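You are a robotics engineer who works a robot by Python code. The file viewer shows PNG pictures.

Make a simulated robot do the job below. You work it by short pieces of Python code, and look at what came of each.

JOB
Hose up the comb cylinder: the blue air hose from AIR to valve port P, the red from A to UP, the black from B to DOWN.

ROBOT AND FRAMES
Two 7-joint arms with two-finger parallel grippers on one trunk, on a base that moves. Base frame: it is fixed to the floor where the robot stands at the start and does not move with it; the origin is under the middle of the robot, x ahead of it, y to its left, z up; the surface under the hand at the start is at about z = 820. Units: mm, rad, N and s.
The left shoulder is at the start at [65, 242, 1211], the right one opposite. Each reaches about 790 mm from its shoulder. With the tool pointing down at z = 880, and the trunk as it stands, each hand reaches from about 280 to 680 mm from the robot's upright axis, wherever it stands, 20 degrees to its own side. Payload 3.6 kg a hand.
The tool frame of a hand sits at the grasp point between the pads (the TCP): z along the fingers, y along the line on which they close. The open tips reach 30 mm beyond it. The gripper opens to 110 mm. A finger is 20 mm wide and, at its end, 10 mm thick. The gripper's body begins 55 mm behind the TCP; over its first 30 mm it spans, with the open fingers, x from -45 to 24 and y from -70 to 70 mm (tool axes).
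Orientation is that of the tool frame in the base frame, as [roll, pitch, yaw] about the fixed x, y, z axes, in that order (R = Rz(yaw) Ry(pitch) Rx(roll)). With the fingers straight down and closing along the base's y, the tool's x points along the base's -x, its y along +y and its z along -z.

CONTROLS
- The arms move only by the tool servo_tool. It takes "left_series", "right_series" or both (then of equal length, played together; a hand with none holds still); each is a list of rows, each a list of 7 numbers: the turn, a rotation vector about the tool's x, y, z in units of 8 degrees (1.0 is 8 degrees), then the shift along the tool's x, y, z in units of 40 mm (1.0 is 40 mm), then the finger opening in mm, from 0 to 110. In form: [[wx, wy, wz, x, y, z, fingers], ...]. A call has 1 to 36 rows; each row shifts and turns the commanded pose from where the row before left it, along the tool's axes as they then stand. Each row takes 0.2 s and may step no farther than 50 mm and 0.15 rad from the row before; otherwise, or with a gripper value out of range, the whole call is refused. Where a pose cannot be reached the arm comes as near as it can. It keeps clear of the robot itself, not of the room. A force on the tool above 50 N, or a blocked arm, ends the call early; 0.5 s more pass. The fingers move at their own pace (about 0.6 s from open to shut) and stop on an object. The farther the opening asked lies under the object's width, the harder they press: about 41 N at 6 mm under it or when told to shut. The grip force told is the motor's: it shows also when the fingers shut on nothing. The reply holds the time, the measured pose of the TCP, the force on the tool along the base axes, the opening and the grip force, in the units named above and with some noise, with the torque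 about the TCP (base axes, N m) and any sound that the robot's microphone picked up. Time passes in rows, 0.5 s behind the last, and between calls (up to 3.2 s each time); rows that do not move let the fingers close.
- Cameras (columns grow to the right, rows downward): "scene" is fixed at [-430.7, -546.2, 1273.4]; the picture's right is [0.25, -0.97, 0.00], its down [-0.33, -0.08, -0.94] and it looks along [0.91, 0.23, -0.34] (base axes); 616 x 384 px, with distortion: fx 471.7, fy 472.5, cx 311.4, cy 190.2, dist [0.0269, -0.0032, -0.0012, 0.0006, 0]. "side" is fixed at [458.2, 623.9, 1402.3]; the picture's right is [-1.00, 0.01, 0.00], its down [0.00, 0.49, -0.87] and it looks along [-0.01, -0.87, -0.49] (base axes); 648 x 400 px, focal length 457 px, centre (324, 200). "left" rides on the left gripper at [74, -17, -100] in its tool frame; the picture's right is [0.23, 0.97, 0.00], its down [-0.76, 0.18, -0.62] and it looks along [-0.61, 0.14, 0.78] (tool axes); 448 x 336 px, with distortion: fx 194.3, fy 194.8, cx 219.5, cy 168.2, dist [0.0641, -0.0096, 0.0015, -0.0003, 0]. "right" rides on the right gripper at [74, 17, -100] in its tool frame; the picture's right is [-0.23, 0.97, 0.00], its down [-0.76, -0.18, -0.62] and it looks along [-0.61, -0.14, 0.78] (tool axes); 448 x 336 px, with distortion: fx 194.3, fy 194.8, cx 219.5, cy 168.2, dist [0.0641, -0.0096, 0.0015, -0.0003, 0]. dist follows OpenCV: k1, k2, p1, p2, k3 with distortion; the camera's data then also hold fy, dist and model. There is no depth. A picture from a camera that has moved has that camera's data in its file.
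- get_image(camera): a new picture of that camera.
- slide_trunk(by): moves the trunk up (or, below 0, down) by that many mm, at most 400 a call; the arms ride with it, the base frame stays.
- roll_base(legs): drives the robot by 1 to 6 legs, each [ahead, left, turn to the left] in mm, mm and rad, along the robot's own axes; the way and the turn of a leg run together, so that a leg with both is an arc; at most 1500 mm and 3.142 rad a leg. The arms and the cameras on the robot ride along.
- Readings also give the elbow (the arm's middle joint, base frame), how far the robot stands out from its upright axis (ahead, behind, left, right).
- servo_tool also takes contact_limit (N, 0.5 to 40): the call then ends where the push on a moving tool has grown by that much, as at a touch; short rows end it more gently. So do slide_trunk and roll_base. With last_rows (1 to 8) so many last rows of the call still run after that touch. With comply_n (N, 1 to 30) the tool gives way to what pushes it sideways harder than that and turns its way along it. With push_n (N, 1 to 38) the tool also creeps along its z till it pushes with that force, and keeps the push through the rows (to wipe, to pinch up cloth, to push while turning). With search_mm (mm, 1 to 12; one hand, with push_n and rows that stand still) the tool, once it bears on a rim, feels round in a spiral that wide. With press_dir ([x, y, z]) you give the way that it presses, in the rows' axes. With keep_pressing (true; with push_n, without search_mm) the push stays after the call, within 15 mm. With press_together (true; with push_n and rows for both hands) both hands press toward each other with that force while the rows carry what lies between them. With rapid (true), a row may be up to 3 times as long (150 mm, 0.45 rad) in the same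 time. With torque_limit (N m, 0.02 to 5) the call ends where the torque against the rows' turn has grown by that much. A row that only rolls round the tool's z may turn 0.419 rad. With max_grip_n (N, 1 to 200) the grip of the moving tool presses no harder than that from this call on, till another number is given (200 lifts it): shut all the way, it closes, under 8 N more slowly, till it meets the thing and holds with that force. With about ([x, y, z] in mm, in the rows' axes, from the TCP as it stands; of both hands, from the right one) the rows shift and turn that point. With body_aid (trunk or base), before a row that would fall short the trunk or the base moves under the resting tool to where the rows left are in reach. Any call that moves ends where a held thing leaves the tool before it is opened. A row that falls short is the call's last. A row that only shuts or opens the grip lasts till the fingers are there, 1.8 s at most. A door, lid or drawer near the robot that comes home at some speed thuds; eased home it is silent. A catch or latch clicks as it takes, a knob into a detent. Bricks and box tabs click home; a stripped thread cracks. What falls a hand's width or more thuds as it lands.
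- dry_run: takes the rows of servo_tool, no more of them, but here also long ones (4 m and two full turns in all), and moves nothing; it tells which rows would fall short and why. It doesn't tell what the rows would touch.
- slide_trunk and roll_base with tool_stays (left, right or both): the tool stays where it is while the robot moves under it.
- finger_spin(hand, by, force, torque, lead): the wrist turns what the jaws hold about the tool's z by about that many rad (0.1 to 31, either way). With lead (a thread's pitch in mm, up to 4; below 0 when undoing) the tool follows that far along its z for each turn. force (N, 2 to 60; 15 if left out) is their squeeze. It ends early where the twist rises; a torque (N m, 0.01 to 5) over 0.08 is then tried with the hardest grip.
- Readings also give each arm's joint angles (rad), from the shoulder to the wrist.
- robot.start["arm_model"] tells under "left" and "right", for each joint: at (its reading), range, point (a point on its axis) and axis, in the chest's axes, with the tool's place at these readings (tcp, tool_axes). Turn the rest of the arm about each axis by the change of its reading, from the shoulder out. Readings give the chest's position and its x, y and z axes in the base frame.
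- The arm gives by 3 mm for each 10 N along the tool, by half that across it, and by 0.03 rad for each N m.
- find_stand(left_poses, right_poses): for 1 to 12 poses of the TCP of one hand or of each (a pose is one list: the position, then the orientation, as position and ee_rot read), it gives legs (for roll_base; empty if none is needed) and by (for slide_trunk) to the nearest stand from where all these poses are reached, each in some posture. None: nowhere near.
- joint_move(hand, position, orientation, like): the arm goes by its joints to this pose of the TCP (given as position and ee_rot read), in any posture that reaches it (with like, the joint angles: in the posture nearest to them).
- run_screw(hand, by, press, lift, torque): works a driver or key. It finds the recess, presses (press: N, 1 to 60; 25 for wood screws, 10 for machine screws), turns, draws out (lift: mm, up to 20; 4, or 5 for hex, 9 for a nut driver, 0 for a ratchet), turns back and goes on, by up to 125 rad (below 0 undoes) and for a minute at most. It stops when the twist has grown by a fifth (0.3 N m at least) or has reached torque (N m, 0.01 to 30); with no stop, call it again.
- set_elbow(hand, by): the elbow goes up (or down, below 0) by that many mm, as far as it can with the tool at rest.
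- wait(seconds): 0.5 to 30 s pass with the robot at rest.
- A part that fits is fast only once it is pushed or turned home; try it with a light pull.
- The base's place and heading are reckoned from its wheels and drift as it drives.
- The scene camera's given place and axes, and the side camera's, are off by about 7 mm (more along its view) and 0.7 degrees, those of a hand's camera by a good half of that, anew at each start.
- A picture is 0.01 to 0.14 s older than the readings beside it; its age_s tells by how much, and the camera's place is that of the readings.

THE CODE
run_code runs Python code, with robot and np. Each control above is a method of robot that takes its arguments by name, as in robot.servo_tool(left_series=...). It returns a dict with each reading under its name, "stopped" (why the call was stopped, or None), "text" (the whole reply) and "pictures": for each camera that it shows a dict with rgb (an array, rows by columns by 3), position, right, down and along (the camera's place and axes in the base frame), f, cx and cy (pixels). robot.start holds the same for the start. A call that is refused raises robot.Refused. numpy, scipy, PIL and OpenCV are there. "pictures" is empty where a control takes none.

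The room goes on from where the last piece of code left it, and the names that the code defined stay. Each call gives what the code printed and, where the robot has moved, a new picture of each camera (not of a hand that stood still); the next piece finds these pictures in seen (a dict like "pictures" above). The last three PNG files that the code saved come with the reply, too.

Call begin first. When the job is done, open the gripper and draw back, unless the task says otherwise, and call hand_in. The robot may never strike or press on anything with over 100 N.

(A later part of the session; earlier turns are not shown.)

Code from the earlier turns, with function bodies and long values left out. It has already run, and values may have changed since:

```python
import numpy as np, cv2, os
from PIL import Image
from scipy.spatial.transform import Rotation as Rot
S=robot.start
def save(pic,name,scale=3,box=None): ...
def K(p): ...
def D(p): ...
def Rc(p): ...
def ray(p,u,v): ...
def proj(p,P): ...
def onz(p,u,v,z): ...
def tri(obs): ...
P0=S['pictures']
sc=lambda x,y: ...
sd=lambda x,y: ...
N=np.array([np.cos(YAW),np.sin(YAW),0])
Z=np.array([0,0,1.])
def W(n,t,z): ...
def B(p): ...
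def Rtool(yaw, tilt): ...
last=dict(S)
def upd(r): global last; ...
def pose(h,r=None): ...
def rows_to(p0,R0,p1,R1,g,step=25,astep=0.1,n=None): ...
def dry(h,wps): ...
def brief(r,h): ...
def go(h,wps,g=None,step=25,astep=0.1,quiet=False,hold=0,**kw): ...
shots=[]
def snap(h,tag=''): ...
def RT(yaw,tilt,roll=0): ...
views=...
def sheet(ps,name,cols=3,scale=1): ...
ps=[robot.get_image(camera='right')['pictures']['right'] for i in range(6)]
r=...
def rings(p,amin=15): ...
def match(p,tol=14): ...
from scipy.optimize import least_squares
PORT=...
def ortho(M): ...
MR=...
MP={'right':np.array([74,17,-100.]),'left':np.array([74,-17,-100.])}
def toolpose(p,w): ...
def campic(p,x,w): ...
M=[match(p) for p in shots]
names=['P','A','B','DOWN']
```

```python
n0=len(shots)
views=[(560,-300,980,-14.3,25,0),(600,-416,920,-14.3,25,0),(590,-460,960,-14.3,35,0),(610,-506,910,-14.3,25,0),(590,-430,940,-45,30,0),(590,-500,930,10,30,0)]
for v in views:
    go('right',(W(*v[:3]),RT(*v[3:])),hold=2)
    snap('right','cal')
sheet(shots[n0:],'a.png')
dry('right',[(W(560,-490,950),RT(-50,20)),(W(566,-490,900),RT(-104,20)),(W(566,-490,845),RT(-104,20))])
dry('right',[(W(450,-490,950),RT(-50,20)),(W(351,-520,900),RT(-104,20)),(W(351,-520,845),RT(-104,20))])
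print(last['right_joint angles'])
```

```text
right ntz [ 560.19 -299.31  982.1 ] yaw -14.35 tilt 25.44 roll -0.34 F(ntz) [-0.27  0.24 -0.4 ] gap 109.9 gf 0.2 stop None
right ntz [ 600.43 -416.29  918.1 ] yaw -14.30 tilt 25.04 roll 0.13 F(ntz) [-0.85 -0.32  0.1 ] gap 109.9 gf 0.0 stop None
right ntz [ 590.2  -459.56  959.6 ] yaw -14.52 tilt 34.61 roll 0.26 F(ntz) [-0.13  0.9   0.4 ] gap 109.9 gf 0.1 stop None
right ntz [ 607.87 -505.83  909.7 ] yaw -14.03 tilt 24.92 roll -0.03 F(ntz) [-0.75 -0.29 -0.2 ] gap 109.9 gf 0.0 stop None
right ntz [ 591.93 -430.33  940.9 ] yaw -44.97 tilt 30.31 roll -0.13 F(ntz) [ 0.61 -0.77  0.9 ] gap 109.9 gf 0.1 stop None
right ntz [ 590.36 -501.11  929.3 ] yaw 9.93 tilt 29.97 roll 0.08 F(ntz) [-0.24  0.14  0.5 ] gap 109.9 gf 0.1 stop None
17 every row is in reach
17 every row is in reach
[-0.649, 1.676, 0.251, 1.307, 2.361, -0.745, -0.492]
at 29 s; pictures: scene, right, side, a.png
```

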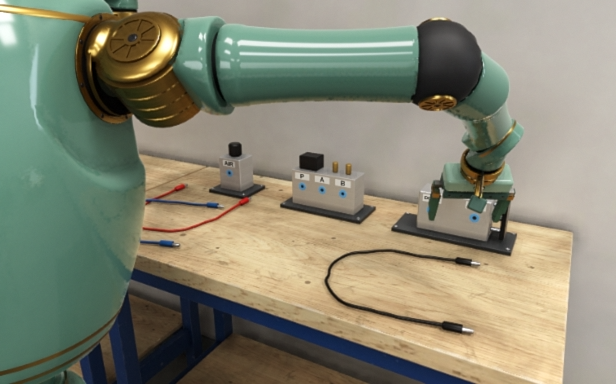

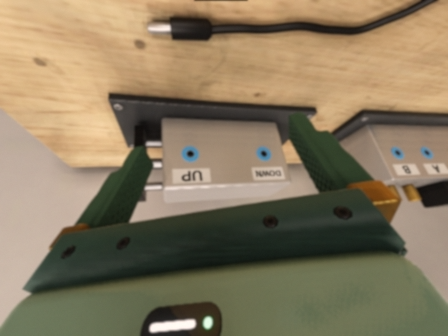

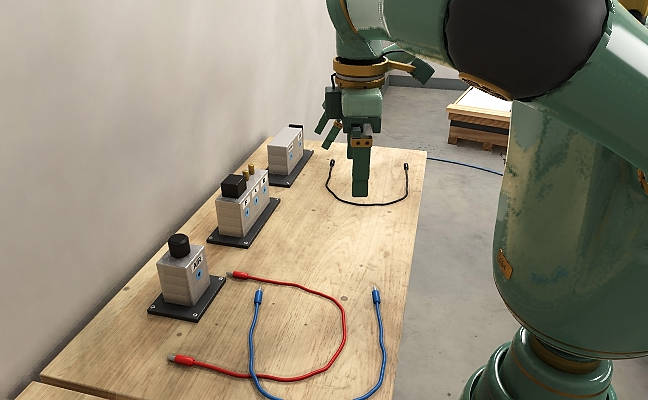

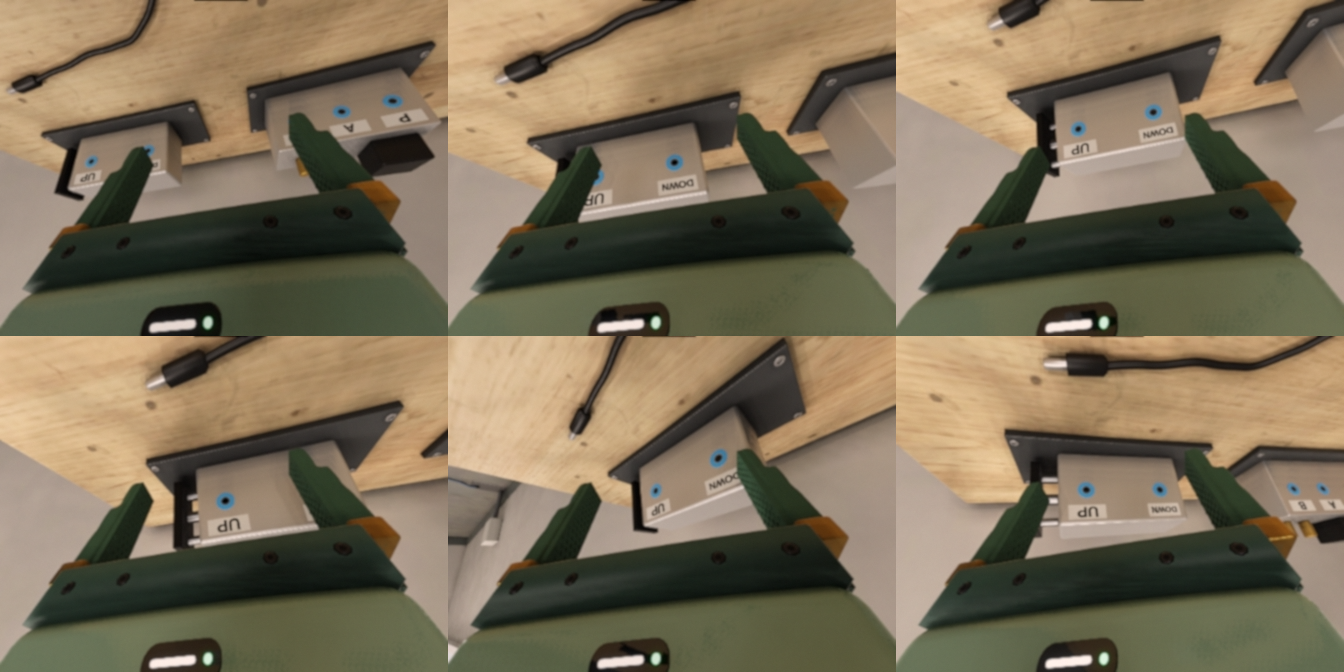

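```python
go('right',(W(520,-470,980),RT(-30,15)))
n1=len(shots)
views=[(500,126,1030,-14.3,25,0),(590,126,930,-14.3,25,0),(615,126,905,-14.3,25,0),(590,150,930,-40,30,0),(590,100,930,15,30,0),(590,126,930,-14.3,30,15),(590,126,930,-14.3,30,-15),(550,20,960,-14.3,35,0),(590,-101,930,-14.3,25,0),(600,-101,920,-40,25,0),(590,-120,990,-14.3,20,0)]
for v in views:
    go('left',(W(*v[:3]),RT(*v[3:])),hold=2)
    snap('left','cal')
sheet(shots[n1:],'a.png',4)
print(last['left_joint angles'])
```

```text
right ntz [ 518.99 -469.66  980.1 ] yaw -30.25 tilt 15.07 roll -0.09 F(ntz) [-0.68  0.65  0.  ] gap 109.9 gf 0.0 stop None
left ntz [ 499.83  125.75 1030.  ] yaw -14.45 tilt 25.04 roll -0.08 F(ntz) [ 0.14  0.24 -0.4 ] gap 110.1 gf 0.1 stop None
left ntz [589.71 124.93 930.4 ] yaw -14.34 tilt 25.04 roll -0.08 F(ntz) [-0.29 -0.49  0.4 ] gap 110.1 gf 0.1 stop None
left ntz [615.2  126.99 904.  ] yaw -14.42 tilt 24.87 roll -0.13 F(ntz) [ 0.25 -0.56 -0.4 ] gap 110.1 gf 0.0 stop None
left ntz [590.06 150.71 930.4 ] yaw -39.87 tilt 30.02 roll 0.58 F(ntz) [-0.12  0.07  0.  ] gap 110.1 gf 0.0 stop None
left ntz [589.78 101.21 929.7 ] yaw 15.43 tilt 29.62 roll 0.18 F(ntz) [ 0.9   0.13 -0.6 ] gap 110.1 gf 0.1 stop None
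left ntz [589.93 125.29 929.8 ] yaw -14.39 tilt 29.16 roll 14.84 F(ntz) [-0.22  1.28 -0.2 ] gap 110.1 gf 0.2 stop None
left ntz [590.17 125.56 929.7 ] yaw -14.13 tilt 29.11 roll -14.84 F(ntz) [-0.51  0.39  0.5 ] gap 110.1 gf 0.1 stop None
left ntz [549.57  20.07 961.1 ] yaw -14.48 tilt 34.72 roll -0.26 F(ntz) [-0.39  0.31 -0.8 ] gap 110.1 gf 0.1 stop None
left ntz [572.95 -52.2  941.8 ] yaw -14.37 tilt 28.53 roll -0.13 F(ntz) [-0.12  0.07  0.6 ] gap 110.1 gf 0.0 stop None
   >> left hand out of reach, approached as far as the arm can: row 4 (row 4: joint 2 at its end (1 is at the shoulder); short by 9.0 mm and 0.017 rad)
left ntz [573.04 -52.59 941.2 ] yaw -14.86 tilt 29.05 roll 0.23 F(ntz) [-1.58 -0.3  -0.2 ] gap 110.1 gf 0.0 stop None
   >> left hand out of reach, approached as far as the arm can: row 1 (row 1: joint 2 at its end (1 is at the shoulder); short by 11.0 mm and 0.087 rad)
left ntz [572.96 -54.26 942.5 ] yaw -14.91 tilt 28.65 roll 0.03 F(ntz) [ 0.29 -0.75  0.6 ] gap 110.1 gf 0.0 stop None
   >> left hand out of reach, approached as far as the arm can: row 1 (row 1: joint 2 at its end (1 is at the shoulder); short by 20.0 mm and 0.035 rad)
[1.435, -0.412, -1.56, 0.803, 1.3, -1.442, 1.473]
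at 48 s; pictures: scene, right, left, side, a.png
```

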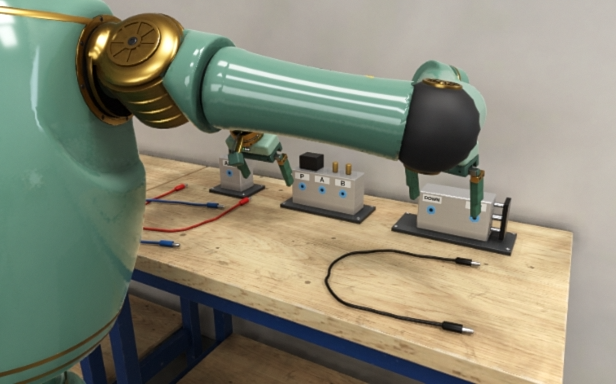

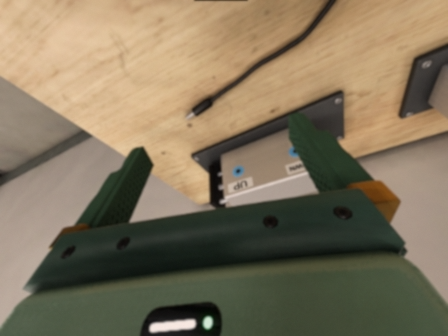

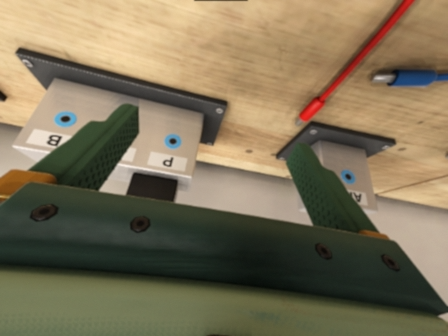

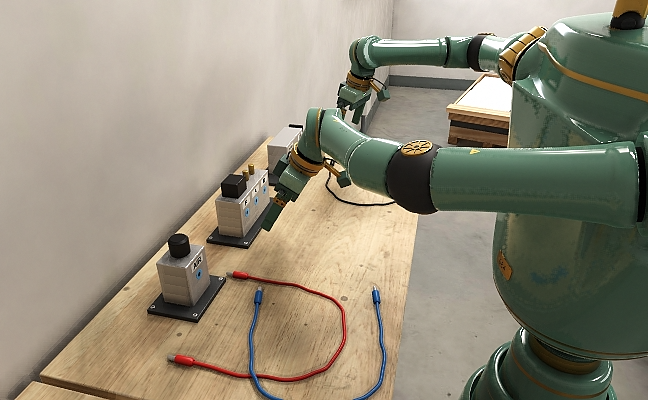

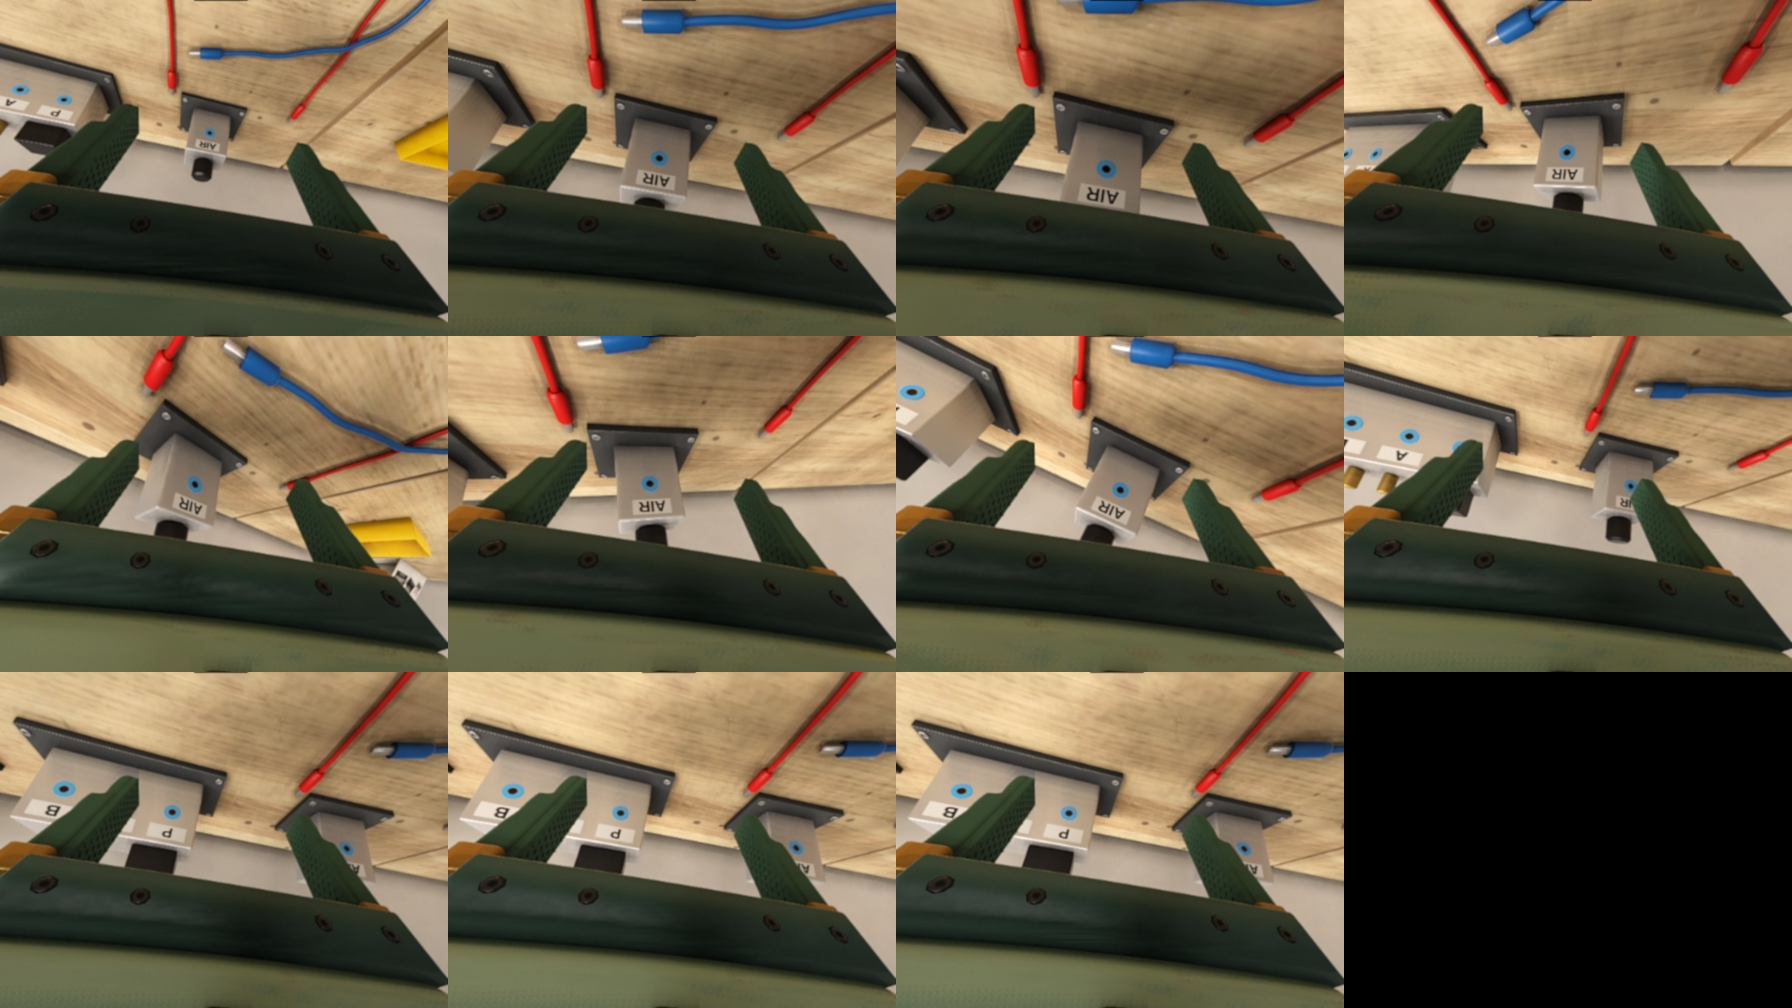

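```python
M=[match(p) for p in shots]
names=list(PORT)
def fit(w,verbose=True):
    def res(x):
        e=[]
        for p,m in zip(shots,M):
            c=campic(p,x[:6] if p['cam']=='right' else x[6:12],w)
            for i,k in enumerate(names):
                if k in m: e+=list(proj(c,x[12+3*i:15+3*i])-m[k][:2])
        return np.r_[e,x[:3]/3*0.4,x[3:6]/0.006*0.4,x[6:9]/3*0.4,x[9:12]/0.006*0.4]
    s=least_squares(res,np.r_[np.zeros(12),np.concatenate([PORT[k] for k in names])],loss='soft_l1',f_scale=0.6)
    print(w,'rms',np.sqrt(np.mean(s.fun[:-12]**2)),'R',s.x[:3],np.degrees(s.x[3:6]),'L',s.x[6:9],np.degrees(s.x[9:12]))
    for i,k in enumerate(names): print('  ',k,B(s.x[12+3*i:15+3*i]))
    return s
for w in (0,0.5,1): s=fit(w)
for p in shots[9:]:
    h=p['cam'];q,R=p['pose'];print(h,R.T@(p['position']-q)-MP[h],np.degrees(Rot.from_matrix(MR[h].T@R.T@Rc(p)).as_rotvec()))
```

```text
0 rms 0.5925658151892863 R [ 1.71  3.29 -3.18] [-0.27 -0.05 -0.16] L [-5.9   1.47  4.29] [ 0.33  0.18 -0.3 ]
   AIR [671.82 128.37 881.27]
   P [671.2  -96.64 880.5 ]
   A [ 670.61 -151.83  880.86]
   B [ 670.81 -206.87  880.36]
   DOWN [ 670.63 -416.68  880.2 ]
   UP [ 670.57 -507.2   879.79]
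0.5 rms 0.49954740517872664 R [ 2.63  3.45 -1.87] [-0.29 -0.17 -0.11] L [-5.04  1.08  5.54] [ 0.26  0.   -0.31]
   AIR [671.73 128.25 880.57]
   P [671.33 -96.38 879.69]
   A [ 670.81 -151.5   879.93]
   B [ 671.08 -206.48  879.52]
   DOWN [ 671.06 -416.44  879.08]
   UP [ 670.4  -506.81  878.93]
1 rms 0.6117983303091331 R [ 3.34  3.74 -0.87] [-0.31 -0.26 -0.08] L [-4.29  0.9   6.38] [ 0.19 -0.16 -0.33]
   AIR [671.76 128.56 880.01]
   P [671.55 -95.92 879.11]
   A [ 671.12 -151.05  879.26]
   B [ 671.35 -205.92  878.95]
   DOWN [ 671.53 -415.98  878.29]
   UP [ 670.5  -506.32  878.46]
right [0.38 0.31 1.72] [ 0.05  0.1  -0.09]
right [-0.19  0.18 -0.22] [-0.12  0.04 -0.02]
right [-0.25 -0.78 -0.86] [ 0.08 -0.02 -0.04]
right [-1.54 -0.74 -1.5 ] [ 0.03  0.03 -0.06]
right [-0.81  0.2   0.76] [0.01 0.15 0.05]
right [-1.22  0.61  1.28] [-0.06  0.02  0.06]
left [ 0.89  0.17 -1.07] [0.04 0.09 0.04]
left [1.39 0.37 0.68] [ 0.01 -0.    0.08]
left [ 1.6   0.93 -0.69] [-0.12  0.05  0.03]
left [ 0.16 -0.62  1.03] [-0.06  0.15  0.12]
left [-0.68  0.32 -0.42] [ 0.03 -0.27 -0.08]
left [-1.61 -1.15 -1.25] [-0.03 -0.06  0.02]
left [-0.53  0.13 -0.1 ] [0.05 0.06 0.03]
left [ 0.34  0.42 -0.34] [-0.12 -0.04  0.04]
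left [ 1.34  1.78 -0.34] [-0.1  -0.02  0.03]
left [-0.11  0.83  0.77] [-0.06 -0.04 -0.05]
left [-0.25  0.8   0.1 ] [-0.02 -0.05 -0.13]
at 48 s; pictures: none, as the robot has not moved
```

```python
s=fit(0.5)
CAL={'right':s.x[:6].copy(),'left':s.x[6:12].copy()}
PORT={k:s.x[12+3*i:15+3*i].copy() for i,k in enumerate(names)}
def cp(p): return campic(p,CAL[p['cam']],0.5)
def crop(p,box,sc=8,grid=10):
    im=p['rgb'][max(box[1],0):box[3],max(box[0],0):box[2]]
    x0,y0=max(box[0],0),max(box[1],0)
    im=cv2.resize(im,None,fx=sc,fy=sc,interpolation=cv2.INTER_CUBIC).copy()
    if grid:
        for x in range((x0//grid+1)*grid,box[2],grid):
            X=int((x-x0+.5)*sc);cv2.line(im,(X,0),(X,8),(255,255,0),1);cv2.putText(im,str(x),(X-12,20),0,0.4,(255,255,0),1)
        for y in range((y0//grid+1)*grid,box[3],grid):
            Y=int((y-y0+.5)*sc);cv2.line(im,(0,Y),(8,Y),(255,255,0),1);cv2.putText(im,str(y),(10,Y+4),0,0.4,(255,255,0),1)
    return im
def put(ims,name,cols=2):
    h=max(i.shape[0] for i in ims);w=max(i.shape[1] for i in ims)
    ims=[np.pad(i,((0,h-i.shape[0]),(0,w-i.shape[1]),(0,0))) for i in ims]
    sheet(ims,name,cols)
put([crop(shots[16],(160,0,260,60)),crop(shots[19],(210,0,310,60)),crop(shots[18],(135,0,235,60)),crop(shots[22],(275,25,375,85)),crop(shots[14],(135,0,235,60)),crop(shots[12],(135,5,235,65))],'a.png')
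```

```text
0.5 rms 0.49954740517872664 R [ 2.63  3.45 -1.87] [-0.29 -0.17 -0.11] L [-5.04  1.08  5.54] [ 0.26  0.   -0.31]
   AIR [671.73 128.25 880.57]
   P [671.33 -96.38 879.69]
   A [ 670.81 -151.5   879.93]
   B [ 671.08 -206.48  879.52]
   DOWN [ 671.06 -416.44  879.08]
   UP [ 670.4  -506.81  878.93]
at 48 s; pictures: a.png
```

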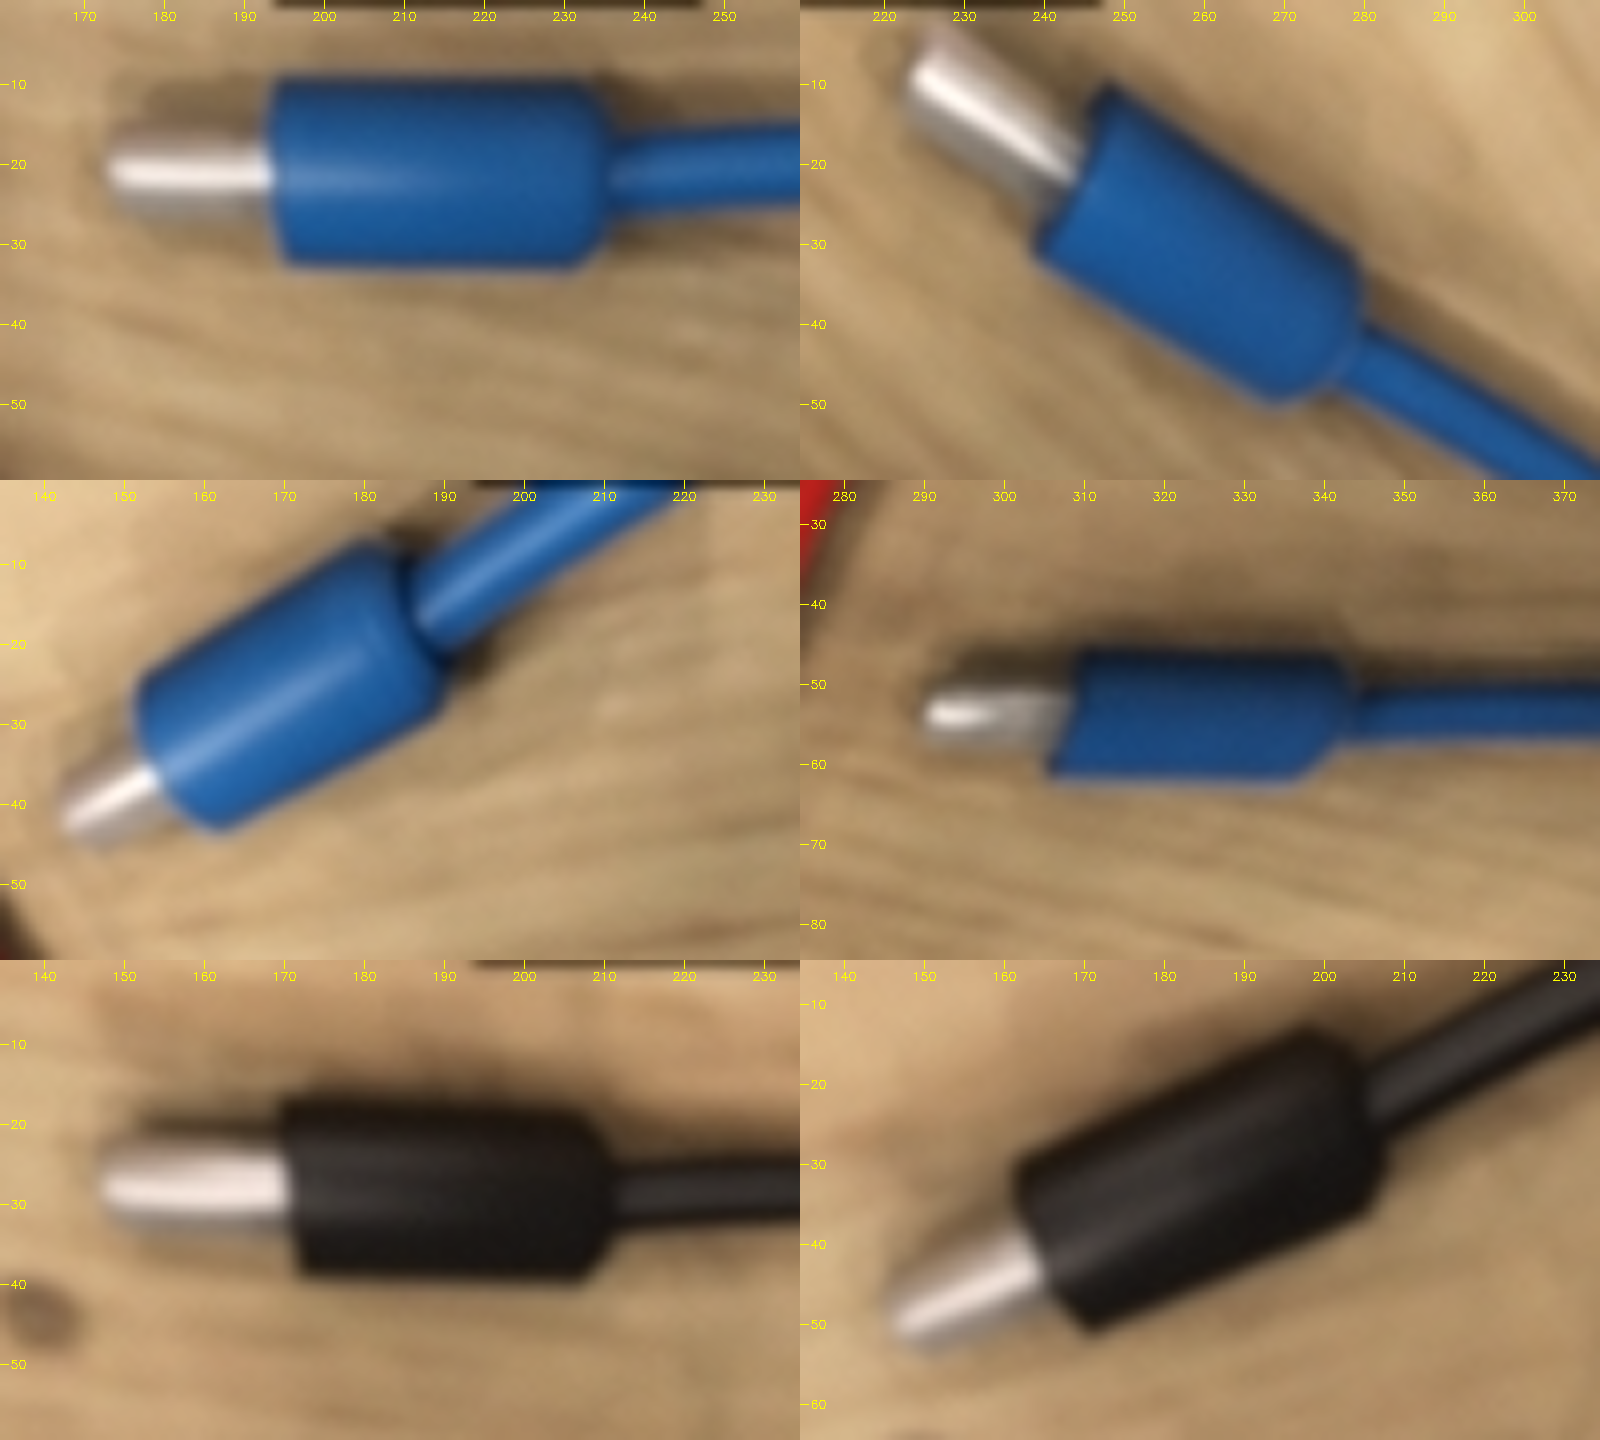

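```python
def pts_on(p,uvs,z): 
    c=cp(p);return np.array([B(onz(c,u,v,z)) for u,v in uvs])
print(pts_on(shots[16],[(173,21),(194.5,21),(235.5,21),(214,9),(214,33),(184,14.5),(184,27.5),(250,15),(250,25.5)],827.5))
print(pts_on(shots[14],[(147,28),(171.5,28),(211,29),(190,17.5),(190,39.7),(160,22),(160,34)],827.5))
print(B(tri([(cp(shots[16]),194.5,21),(cp(shots[19]),244.5,20.5),(cp(shots[18]),156.5,34),(cp(shots[22]),307.5,54)])[0]))
print(B(tri([(cp(shots[16]),235.5,21),(cp(shots[19]),277,43),(cp(shots[18]),186,18),(cp(shots[22]),342,54)])[0]))
# hose lengths from the start pictures
def plen(p,uv):
    X=np.array([onz(p,(u+.5)/3-.5,(v+.5)/3-.5,824) for u,v in uv]);return np.linalg.norm(np.diff(X,axis=0),axis=1).sum(),np.array([B(x)[:2] for x in X]).round()
print('blue',*plen(P0['left'],[(590,47),(680,72),(745,100),(800,115),(865,165),(882,220),(873,335),(820,385),(780,422),(735,432),(640,422),(545,399)]))
print('red',*plen(P0['left'],[(441,410),(475,300),(540,210),(595,186),(700,210),(772,280),(777,360),(740,432),(682,513)]))
print('black',*plen(P0['right'],[(240,97),(340,85),(460,80),(510,100),(575,175),(603,260),(590,335),(520,385),(440,390),(378,400)]))
put([crop(shots[16],(70,90,170,190),6),crop(shots[16],(270,125,370,225),6),crop(shots[14],(90,130,190,230),6),crop(shots[14],(270,100,370,200),6)],'a.png')
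for h,p in (('left',shots[16]),('right',shots[14])):
    c=cp(p);q,R=toolpose(p,0.5)
    print(h,[proj(c,q+R@np.array([x,y,30.])) for y in(-55,55) for x in(10,-10)])
```

```text
[[577.47  76.83 827.5 ]
 [573.14  92.3  827.5 ]
 [565.36 121.06 827.5 ]
 [562.43 104.82 827.5 ]
 [577.02 107.53 827.5 ]
 [571.18  84.63 827.5 ]
 [579.51  84.94 827.5 ]
 [559.44 129.74 827.5 ]
 [565.38 131.96 827.5 ]]
[[ 576.4  -541.47  827.5 ]
 [ 573.5  -524.6   827.5 ]
 [ 569.6  -496.09  827.5 ]
 [ 564.54 -512.04  827.5 ]
 [ 579.74 -510.81  827.5 ]
 [ 570.87 -532.35  827.5 ]
 [ 579.08 -532.83  827.5 ]]
[572.78  92.65 828.73]
[565.05 121.02 829.37]
blue 580.6283525967585 [[348.  67.]
 [334. 116.]
 [328. 156.]
 [319. 189.]
 [322. 240.]
 [341. 271.]
 [403. 317.]
 [453. 308.]
 [495. 299.]
 [520. 271.]
 [548. 196.]
 [565. 119.]]
red 581.4458142303877 [[613.  49.]
 [514.  48.]
 [438.  69.]
 [408.  96.]
 [389. 162.]
 [404. 228.]
 [452. 266.]
 [519. 275.]
 [617. 274.]]
black 567.7622329535644 [[ 354. -523.]
 [ 344. -457.]
 [ 338. -379.]
 [ 347. -349.]
 [ 389. -309.]
 [ 445. -291.]
 [ 506. -305.]
 [ 554. -370.]
 [ 561. -442.]
 [ 573. -499.]]
left [array([140.4 , 106.61]), array([140.98, 133.59]), array([295.98, 141.48]), array([283.92, 162.85])]
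right [array([143.97, 145.07]), array([155.04, 164.77]), array([287.29, 114.54]), array([287.51, 138.76])]
at 48 s; pictures: a.png
```

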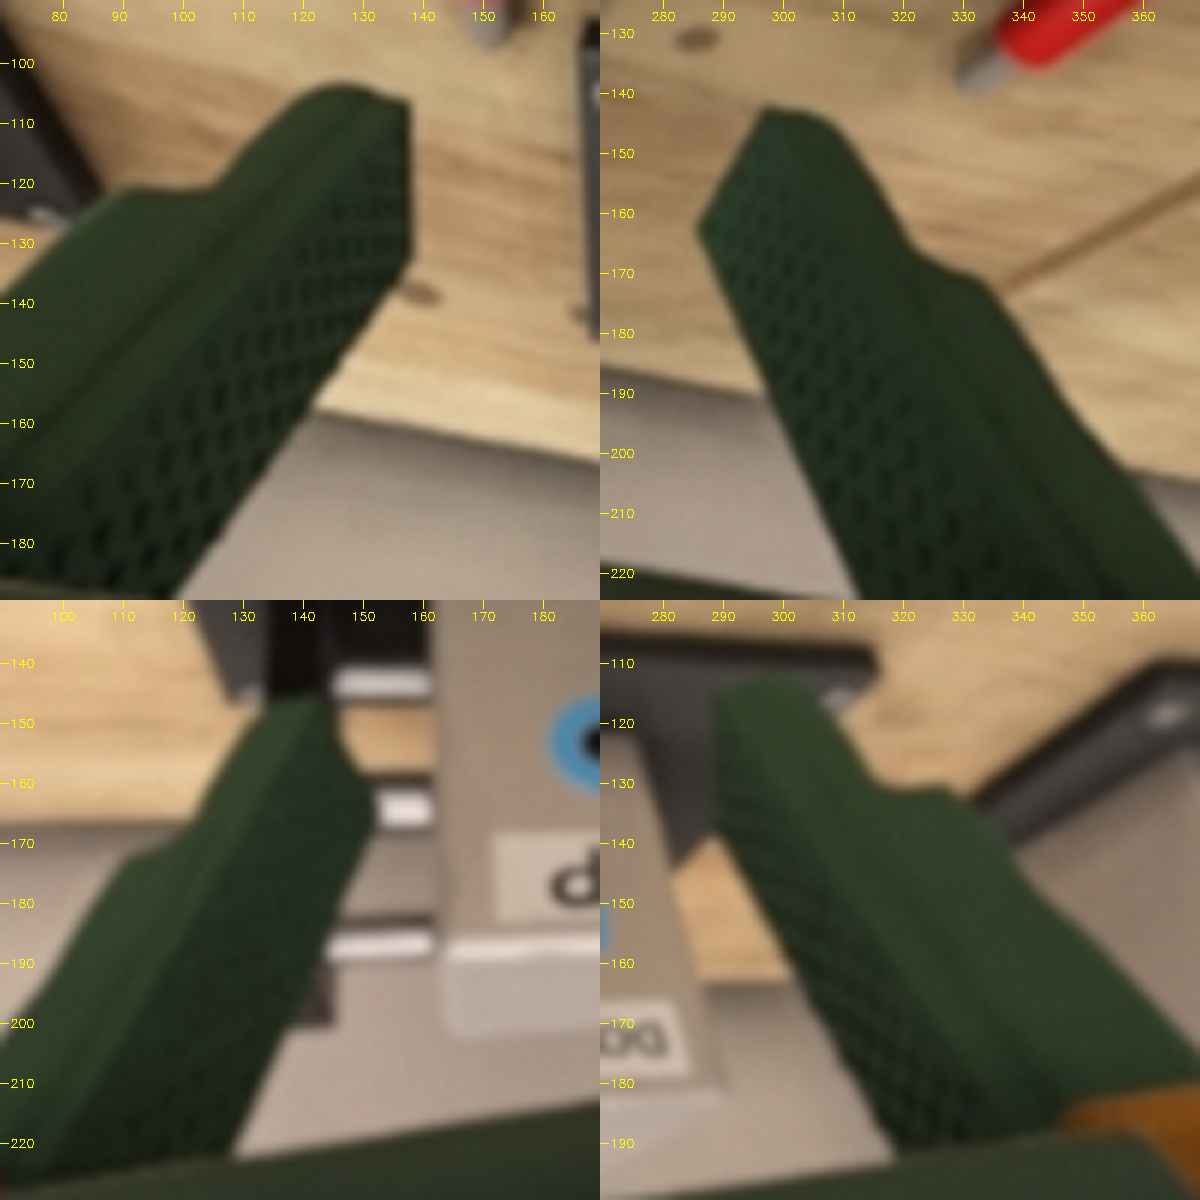

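```python
def P6(p,R): return [float(x) for x in list(p)+list(Rot.from_matrix(R).as_euler('xyz'))]
TILT=20
tests={'blue1':(W(569,115,850),RT(-89,TILT)),'blue2':(W(350,60,850),RT(-89,TILT)),'red1':(W(620,49,850),RT(-14,TILT)),'red2':(W(620,275,850),RT(-14,TILT)),
'blk1':(W(571,-500,850),RT(-97,TILT)),'blk2':(W(352,-530,850),RT(-97,TILT))}
for k in PORT: tests[k]=(PORT[k]-N*25+Z*22,RT(-14.3,TILT))
for k,v in tests.items():
    o=[]
    for h in ('left','right'):
        r=robot.find_stand(**{h+'_poses':[P6(*v)]});o.append((r.get('legs'),r.get('by')))
    print(k,o)
# own arm model
AM=S['arm_model']
def fk(h,q):
    m=AM[h];p=np.array(m['tcp'],float);R=ortho(np.array(m['tool_axes']).T);el=np.array(m['point'][3],float)
    for i in range(6,-1,-1):
        a=np.array(m['axis'][i]);a=a/np.linalg.norm(a);Q=Rot.from_rotvec(a*(q[i]-m['at'][i])).as_matrix();o=np.array(m['point'][i])
        p=o+Q@(p-o);R=Q@R
        if i<3: el=o+Q@(el-o)
    return p,R,el
def chest(r=None):
    r=r or last;return np.array(r['chest position']),ortho(np.array(r['chest axes']).T)
for h in('left','right'):
    c,C=chest();p,R,el=fk(h,last[h+'_joint angles']);print(c+C@p,last[h+'_position'],c+C@el,last[h+'_elbow'])
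```

```text
blue1 [([], -200.0), ([[0.0, 75.0, 0.0]], -300.0)]
blue2 [([], 0.0), ([], 0.0)]
red1 [([[75.0, -75.0, 0.0]], -100.0), ([], -200.0)]
red2 [([], -200.0), ([[75.0, 75.0, 0.0]], -200.0)]
blk1 [([[0.0, -300.0, 0.0], [0.0, 0.0, -0.524]], -100.0), ([], -100.0)]
blk2 [([[-75.0, -375.0, 0.0]], -100.0), ([], 0.0)]
AIR [([[75.0, -75.0, 0.0]], -100.0), ([[0.0, 0.0, 0.262]], -100.0)]
P [([[75.0, -75.0, 0.0], [0.0, 0.0, -0.262]], -100.0), ([], -200.0)]
A [([[0.0, -150.0, 0.0], [0.0, 0.0, -0.262]], -200.0), ([], 0.0)]
B [([[0.0, -225.0, 0.0], [0.0, 0.0, -0.262]], -100.0), ([], 0.0)]
DOWN [([[0.0, -300.0, 0.0], [0.0, 0.0, -0.524]], -100.0), ([], -100.0)]
UP [([[-75.0, -525.0, 0.0], [0.0, 0.0, -0.262]], -100.0), ([[75.0, -75.0, 0.0]], 0.0)]
[ 541.34 -192.41  942.29] [541.8, -194.1, 942.5] [ 329.44   91.13 1140.  ] [330.7, 87.7, 1140.4]
[ 386.16 -581.33  980.47] [387.2, -582.6, 981.2] [  53.89 -550.66 1165.97] [53.9, -551.8, 1167.8]
at 48 s; pictures: scene, side
```

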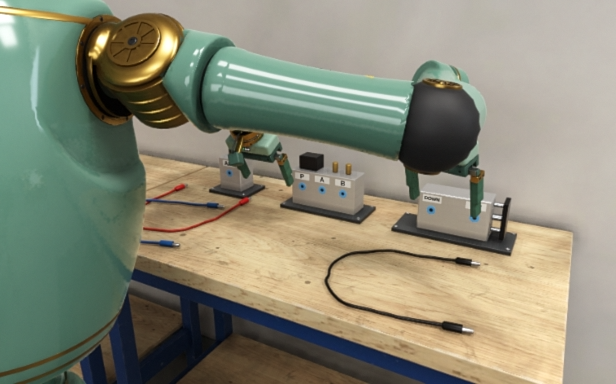

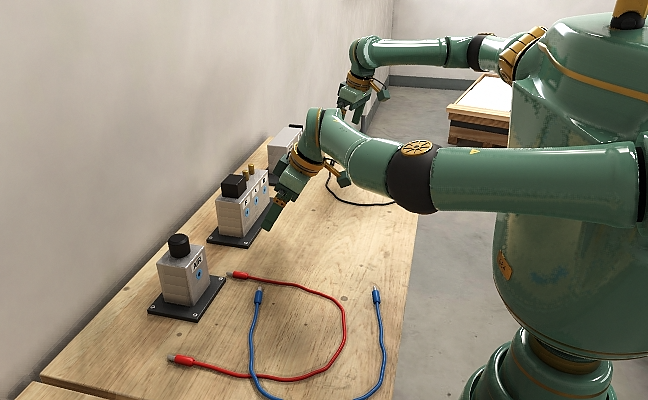

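```python
go('left',[(W(540,40,980),RT(-14.3,25)),(W(500,140,1020),RT(-30,20))])
go('right',(W(480,-450,1020),RT(-30,15)))
r=upd(robot.slide_trunk(by=-100,tool_stays='both'));print(r['text'])
```

```text
left ntz [ 499.73  140.69 1020.4 ] yaw -30.22 tilt 20.23 roll 0.03 F(ntz) [-0.33 -1.53  0.3 ] gap 110.1 gf 0.0 stop None
right ntz [ 479.96 -448.55 1018.4 ] yaw -30.18 tilt 15.18 roll -0.03 F(ntz) [-0.02 -0.73 -1.  ] gap 109.9 gf 0.1 stop None
clock: 53.6
left_position: [518.7, 12.6, 1020.4]
left_ee_rot: [3.137, 0.353, 2.619]
left_contact_force: [-0.2, 0.8, -0.1]
left_moment: [-0.02, 0.0, -0.01]
left_finger_gap: 110.1
left_grip_force: 0.1
left_joint angles: [1.869, 0.346, -1.37, 1.78, 2.018, -1.901, 1.511]
left_elbow: [403.1, 318.6, 1134.7]
right_position: [354.1, -555.7, 1020.2]
right_ee_rot: [-3.141, 0.263, 2.615]
right_contact_force: [-0.2, -0.3, 0.1]
right_moment: [-0.03, -0.03, 0.01]
right_finger_gap: 109.9
right_grip_force: 0.0
right_joint angles: [-0.658, 1.288, 1.367, 2.016, 2.311, -2.365, 1.532]
right_elbow: [57.9, -549.8, 1067.3]
trunk travel left (down, up): [-226.0, 537.0]
robot x, y, heading: [-0.7, 0.0, 0.003]
stands out: [569.0, 272.0, 381.0, 621.0]
chest position: [80.0, 0.2, 1112.0]
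chest axes: [[0.9751, 0.0, -0.2216], [0.0, 1.0, 0.0002], [0.2216, -0.0002, 0.9751]]
at 54 s; pictures: scene, right, left, side
```

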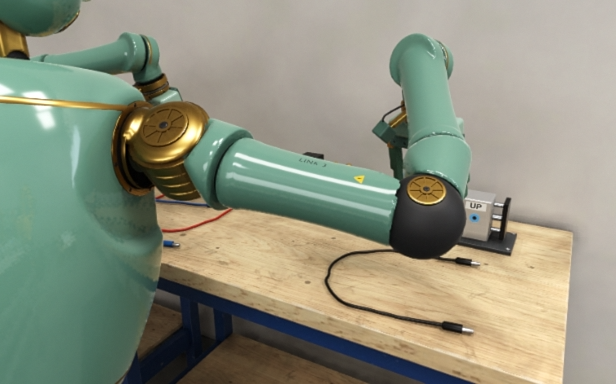

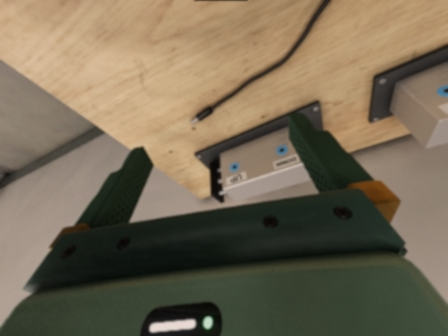

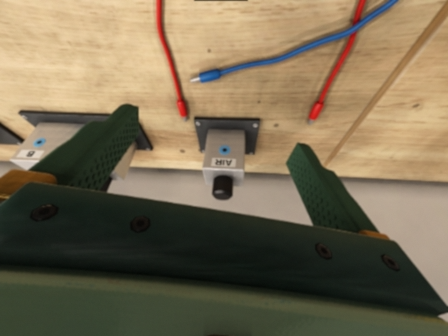

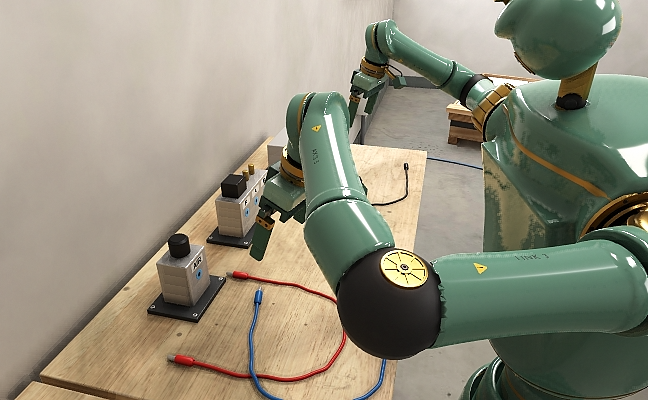

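```python
def chest_at(d,base=(0,0,0)):
    # d: trunk offset from start
    a=np.radians(7.2)+(-d)/100*np.radians(5.6);c=np.array([46.3+(-d)*0.337,0,1212+d]);C=Rot.from_rotvec([0,a,0]).as_matrix()
    Q=Rot.from_rotvec([0,0,base[2]]).as_matrix();return Q@c+np.array([base[0],base[1],0]),Q@C
AX={h:np.array([np.array(a)/np.linalg.norm(a) for a in AM[h]['axis']]) for h in AM};PT={h:np.array(AM[h]['point'],float) for h in AM}
def rod(a,t):
    Kk=np.array([[0,-a[2],a[1]],[a[2],0,-a[0]],[-a[1],a[0],0]]);return np.eye(3)+np.sin(t)*Kk+(1-np.cos(t))*Kk@Kk
TA={h:ortho(np.array(AM[h]['tool_axes']).T) for h in AM}
def fkj(h,q):
    R=np.eye(3);t=np.zeros(3);ax=[];pt=[]
    for i in range(7):
        ax.append(R@AX[h][i]);pt.append(R@PT[h][i]+t)
        Q=rod(AX[h][i],q[i]-AM[h]['at'][i]);t=R@(PT[h][i]-Q@PT[h][i])+t;R=R@Q
    p=R@np.array(AM[h]['tcp'])+t;ax=np.array(ax);pt=np.array(pt)
    return p,R@TA[h],np.vstack([np.cross(ax,p-pt).T/300,ax.T]),pt
RG=np.array(AM['left']['range'])
def ik(h,p,R,ch,q0,it=80):
    c,C=ch;p=C.T@(p-c);R=C.T@R;q=np.array(q0,float)
    for k in range(it):
        pp,RR,J,pt=fkj(h,q);e=np.r_[(p-pp)/300,Rot.from_matrix(R@RR.T).as_rotvec()]
        Ji=J.T@np.linalg.inv(J@J.T+1e-3*np.eye(6))
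        g=np.exp(-(q-RG[:,0])/0.25)-np.exp(-(RG[:,1]-q)/0.25)
        dq=Ji@e+((np.eye(7)-np.linalg.pinv(J)@J)@g*0.2 if k<it-8 else 0)
        q=np.clip(q+dq*min(1,0.4/(abs(dq).max()+1e-9)),RG[:,0],RG[:,1])
    return q,np.linalg.norm(e),np.minimum(q-RG[:,0],RG[:,1]-q).min(),c+C@pt[3]
np.set_printoptions(precision=2)
for d in (-100,-200):
  for h,ks in (('left',['blue1','blue2','red1','red2','AIR','P']),('right',['blue1','blue2','red1','P','A','B','DOWN','UP','blk1','blk2'])):
    for k in ks:
        best=None
        for q0 in ([1.5,0.3,-1.4,1.5,2,-1.5,1.5],[-0.6,1.3,1.3,2,2.3,-2.3,1.5],[1,0.5,-1,1.5,-1,1.5,-1.5],[1.5,0.3,-1.4,1.5,2,-1.5,-1]):
            q,e,m,el=ik(h,*tests[k],chest_at(d),q0)
            if e<0.005 and el[2]>930 and(best is None or m>best[1]): best=(q,m,el)
        print(d,h,k,None if best is None else (best[0],round(best[1],2),best[2].round()))
```

```text
-100 left blue1 (array([ 1.54,  0.17, -1.42,  1.2 ,  1.93, -1.53, -0.12]), np.float64(0.57), array([ 403.,  266., 1034.]))
-100 left blue2 (array([ 1.64,  0.35, -1.71,  2.16,  1.63, -1.36,  0.69]), np.float64(0.36), array([ 398.,  321., 1059.]))
-100 left red1 (array([ 1.59, -0.19, -1.51,  0.9 ,  1.54, -1.54,  1.35]), np.float64(0.21), array([ 394.,  153., 1049.]))
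-100 left red2 (array([ 1.58,  0.37, -1.46,  1.22,  1.59, -1.48,  1.07]), np.float64(0.77), array([ 394.,  326., 1046.]))
-100 left AIR (array([ 1.7 , -0.04, -1.49,  0.94,  1.68, -1.58,  1.21]), np.float64(0.37), array([ 409.,  202., 1081.]))
-100 left P None
-100 right blue1 (array([ 1.8 , -0.09, -1.9 ,  0.96, -2.2 ,  1.95, -1.18]), np.float64(0.31), array([ 407., -187., 1099.]))
-100 right blue2 (array([ 1.75,  0.09, -1.8 ,  1.95,  2.27, -2.12, -2.12]), np.float64(0.49), array([ 412., -240., 1088.]))
-100 right red1 (array([ 1.6 ,  0.39, -1.54,  1.48,  1.58, -1.73,  1.91]), np.float64(0.79), array([ 393., -332., 1050.]))
-100 right P (array([ 1.65,  0.79, -1.45,  1.69,  1.69, -1.75,  1.7 ]), np.float64(0.82), array([ 337., -443., 1076.]))
-100 right A (array([ 1.61,  0.94, -1.42,  1.75,  1.69, -1.71,  1.59]), np.float64(0.76), array([ 304., -476., 1075.]))
-100 right B (array([ 1.57,  1.07, -1.37,  1.77,  1.69, -1.66,  1.45]), np.float64(0.75), array([ 270., -502., 1075.]))
-100 right DOWN (array([ 1.45,  1.42, -1.26,  1.53,  1.81, -1.43,  0.78]), np.float64(0.99), array([ 171., -546., 1091.]))
-100 right UP (array([ 1.3 ,  1.45, -1.09,  1.26,  1.91, -1.41,  0.45]), np.float64(0.96), array([ 161., -548., 1090.]))
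-100 right blk1 (array([ 1.49,  1.48, -1.49,  1.54,  1.72, -1.71,  2.34]), np.float64(0.66), array([ 156., -549., 1093.]))
-100 right blk2 (array([ 1.34,  2.15, -1.64,  2.19,  1.52, -1.36,  2.29]), np.float64(0.32), array([ -33., -518., 1171.]))
-200 left blue1 (array([ 1.81,  0.24, -1.38,  1.43,  2.11, -1.69,  0.13]), np.float64(0.64), array([442., 287., 986.]))
-200 left blue2 (array([ 2.01,  0.33, -1.58,  2.29,  1.93, -1.42,  0.84]), np.float64(0.22), array([ 435.,  314., 1041.]))
-200 left red1 (array([ 1.9 , -0.12, -1.51,  1.16,  1.8 , -1.75,  1.58]), np.float64(0.29), array([ 439.,  177., 1011.]))
-200 left red2 (array([ 1.87,  0.46, -1.46,  1.45,  1.81, -1.69,  1.27]), np.float64(0.86), array([ 425.,  354., 1002.]))
-200 left AIR (array([ 1.99,  0.03, -1.47,  1.14,  1.91, -1.79,  1.41]), np.float64(0.43), array([ 443.,  223., 1040.]))
-200 left P None
-200 right blue1 (array([ 2.14, -0.  , -1.87,  1.22, -2.09,  2.1 , -1.15]), np.float64(0.4), array([ 437., -213., 1073.]))
-200 right blue2 (array([ 2.18,  0.07, -1.71,  2.08, -1.93,  2.04, -0.32]), np.float64(0.44), array([ 434., -234., 1091.]))
-200 right red1 (array([ 1.94,  0.45, -1.56,  1.68,  1.88, -1.9 ,  2.08]), np.float64(0.84), array([ 426., -351., 1019.]))
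-200 right P (array([ 2.01,  0.85, -1.49,  1.82,  1.99, -1.94,  1.84]), np.float64(0.69), array([ 357., -457., 1035.]))
-200 right A (array([ 1.98,  1.01, -1.44,  1.87,  1.99, -1.94,  1.73]), np.float64(0.64), array([ 323., -490., 1026.]))
-200 right B (array([ 1.93,  1.15, -1.38,  1.89,  1.99, -1.93,  1.59]), np.float64(0.63), array([ 287., -514., 1017.]))
-200 right DOWN (array([ 1.58,  1.5 , -1.01,  1.63,  2.01, -1.81,  0.93]), np.float64(0.85), array([ 180., -551., 1007.]))
-200 right UP (array([ 1.45,  1.54, -0.87,  1.36,  2.04, -1.78,  0.61]), np.float64(0.83), array([ 169., -553., 1010.]))
-200 right blk1 (array([ 1.7 ,  1.61, -1.32,  1.69,  1.96, -2.1 ,  2.45]), np.float64(0.55), array([ 149., -554., 1010.]))
-200 right blk2 (array([-0.88,  0.8 ,  1.53,  2.27,  2.09, -2.44,  2.43]), np.float64(0.25), array([ -51., -486.,  935.]))
at 54 s; pictures: none, as the robot has not moved
```

```python
go('right',(W(450,-450,1080),RT(-40,12)))
q0=np.array(last['right_joint angles']);p,R=pose('right')
q1,e,m,el=ik('right',p,R,chest(),[1.5,1.4,-1.3,2.0,2.0,-1.8,1.4]);print(q0,q1,e,m,el)
c,C=chest()
for a in np.linspace(0,1,7):
    pp,RR,J,pt=fkj('right',q0+(q1-q0)*a);print(B(c+C@pp),B(c+C@pt[3]))
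```

```text
right ntz [ 450.18 -449.12 1078.8 ] yaw -39.64 tilt 11.75 roll -0.09 F(ntz) [ 0.39 -0.31  0.4 ] gap 109.9 gf 0.0 stop None
[-0.96  1.35  1.81  1.99  2.79 -2.77  2.06] [ 1.21  2.   -0.67  1.99  2.47 -2.04  1.49] 3.817818743652161e-16 0.39191751568426625 [  16.42 -532.16 1189.65]
[ 449.52 -449.2  1078.62] [ 194.05 -520.2  1098.92]
[ 477.97 -398.9  1067.43] [ 232.47 -513.07 1099.9 ]
[ 494.3  -362.52 1071.54] [ 257.27 -505.5  1121.63]
[ 499.44 -350.56 1081.52] [ 260.51 -501.07 1153.87]
[ 494.48 -365.79 1091.05] [ 239.97 -501.42 1183.84]
[ 478.08 -402.99 1093.45] [ 199.28 -505.9  1199.01]
[ 450.18 -449.12 1078.8 ] [ 147.35 -511.61 1189.65]
at 55 s; pictures: scene, right, side
```

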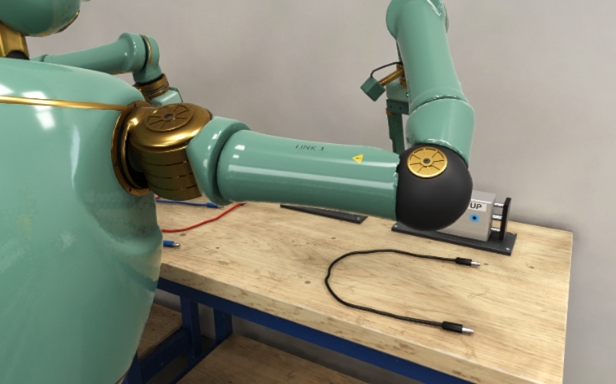

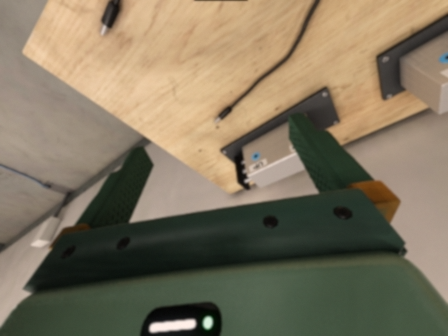

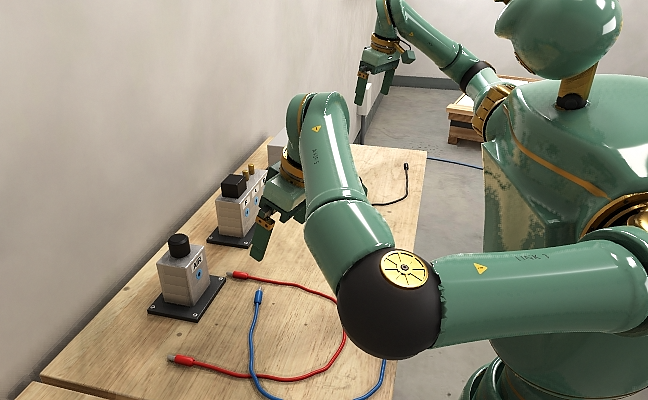

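```python
p,R=pose('right');x=P6(p,R)
r=upd(robot.joint_move(hand='right',position=x[:3],orientation=x[3:],like=[float(a) for a in q1]));brief(r,'right');print(r['right_joint angles'],r['right_elbow'])
TILT=12
r=go('right',[(W(540,-490,980),RT(-80,TILT)),(W(571,-503,900),RT(-96.5,TILT))],g=44,hold=2);print(r['right_joint angles'],r['right_elbow'])
p=snap('right','blk1 hover')
put([crop(p,(160,40,280,200),6)],'a.png',1)
```

```text
right ntz [ 449.4  -448.49 1078.8 ] yaw -39.53 tilt 11.57 roll -0.09 F(ntz) [ 0.41  0.83 -0.1 ] gap 109.9 gf 0.0 stop None
[1.216, 2.002, -0.675, 1.991, 2.466, -2.033, 1.482] [14.5, -534.1, 1190.4]
right ntz [ 572.82 -503.93  900.5 ] yaw -96.53 tilt 12.15 roll -0.03 F(ntz) [-0.59  0.68 -0.8 ] gap 44.5 gf 0.1 stop None
[0.873, 1.468, -0.628, 1.475, 1.915, -1.958, 2.283] [147.8, -547.3, 1083.0]
at 61 s; pictures: scene, right, side, a.png
```

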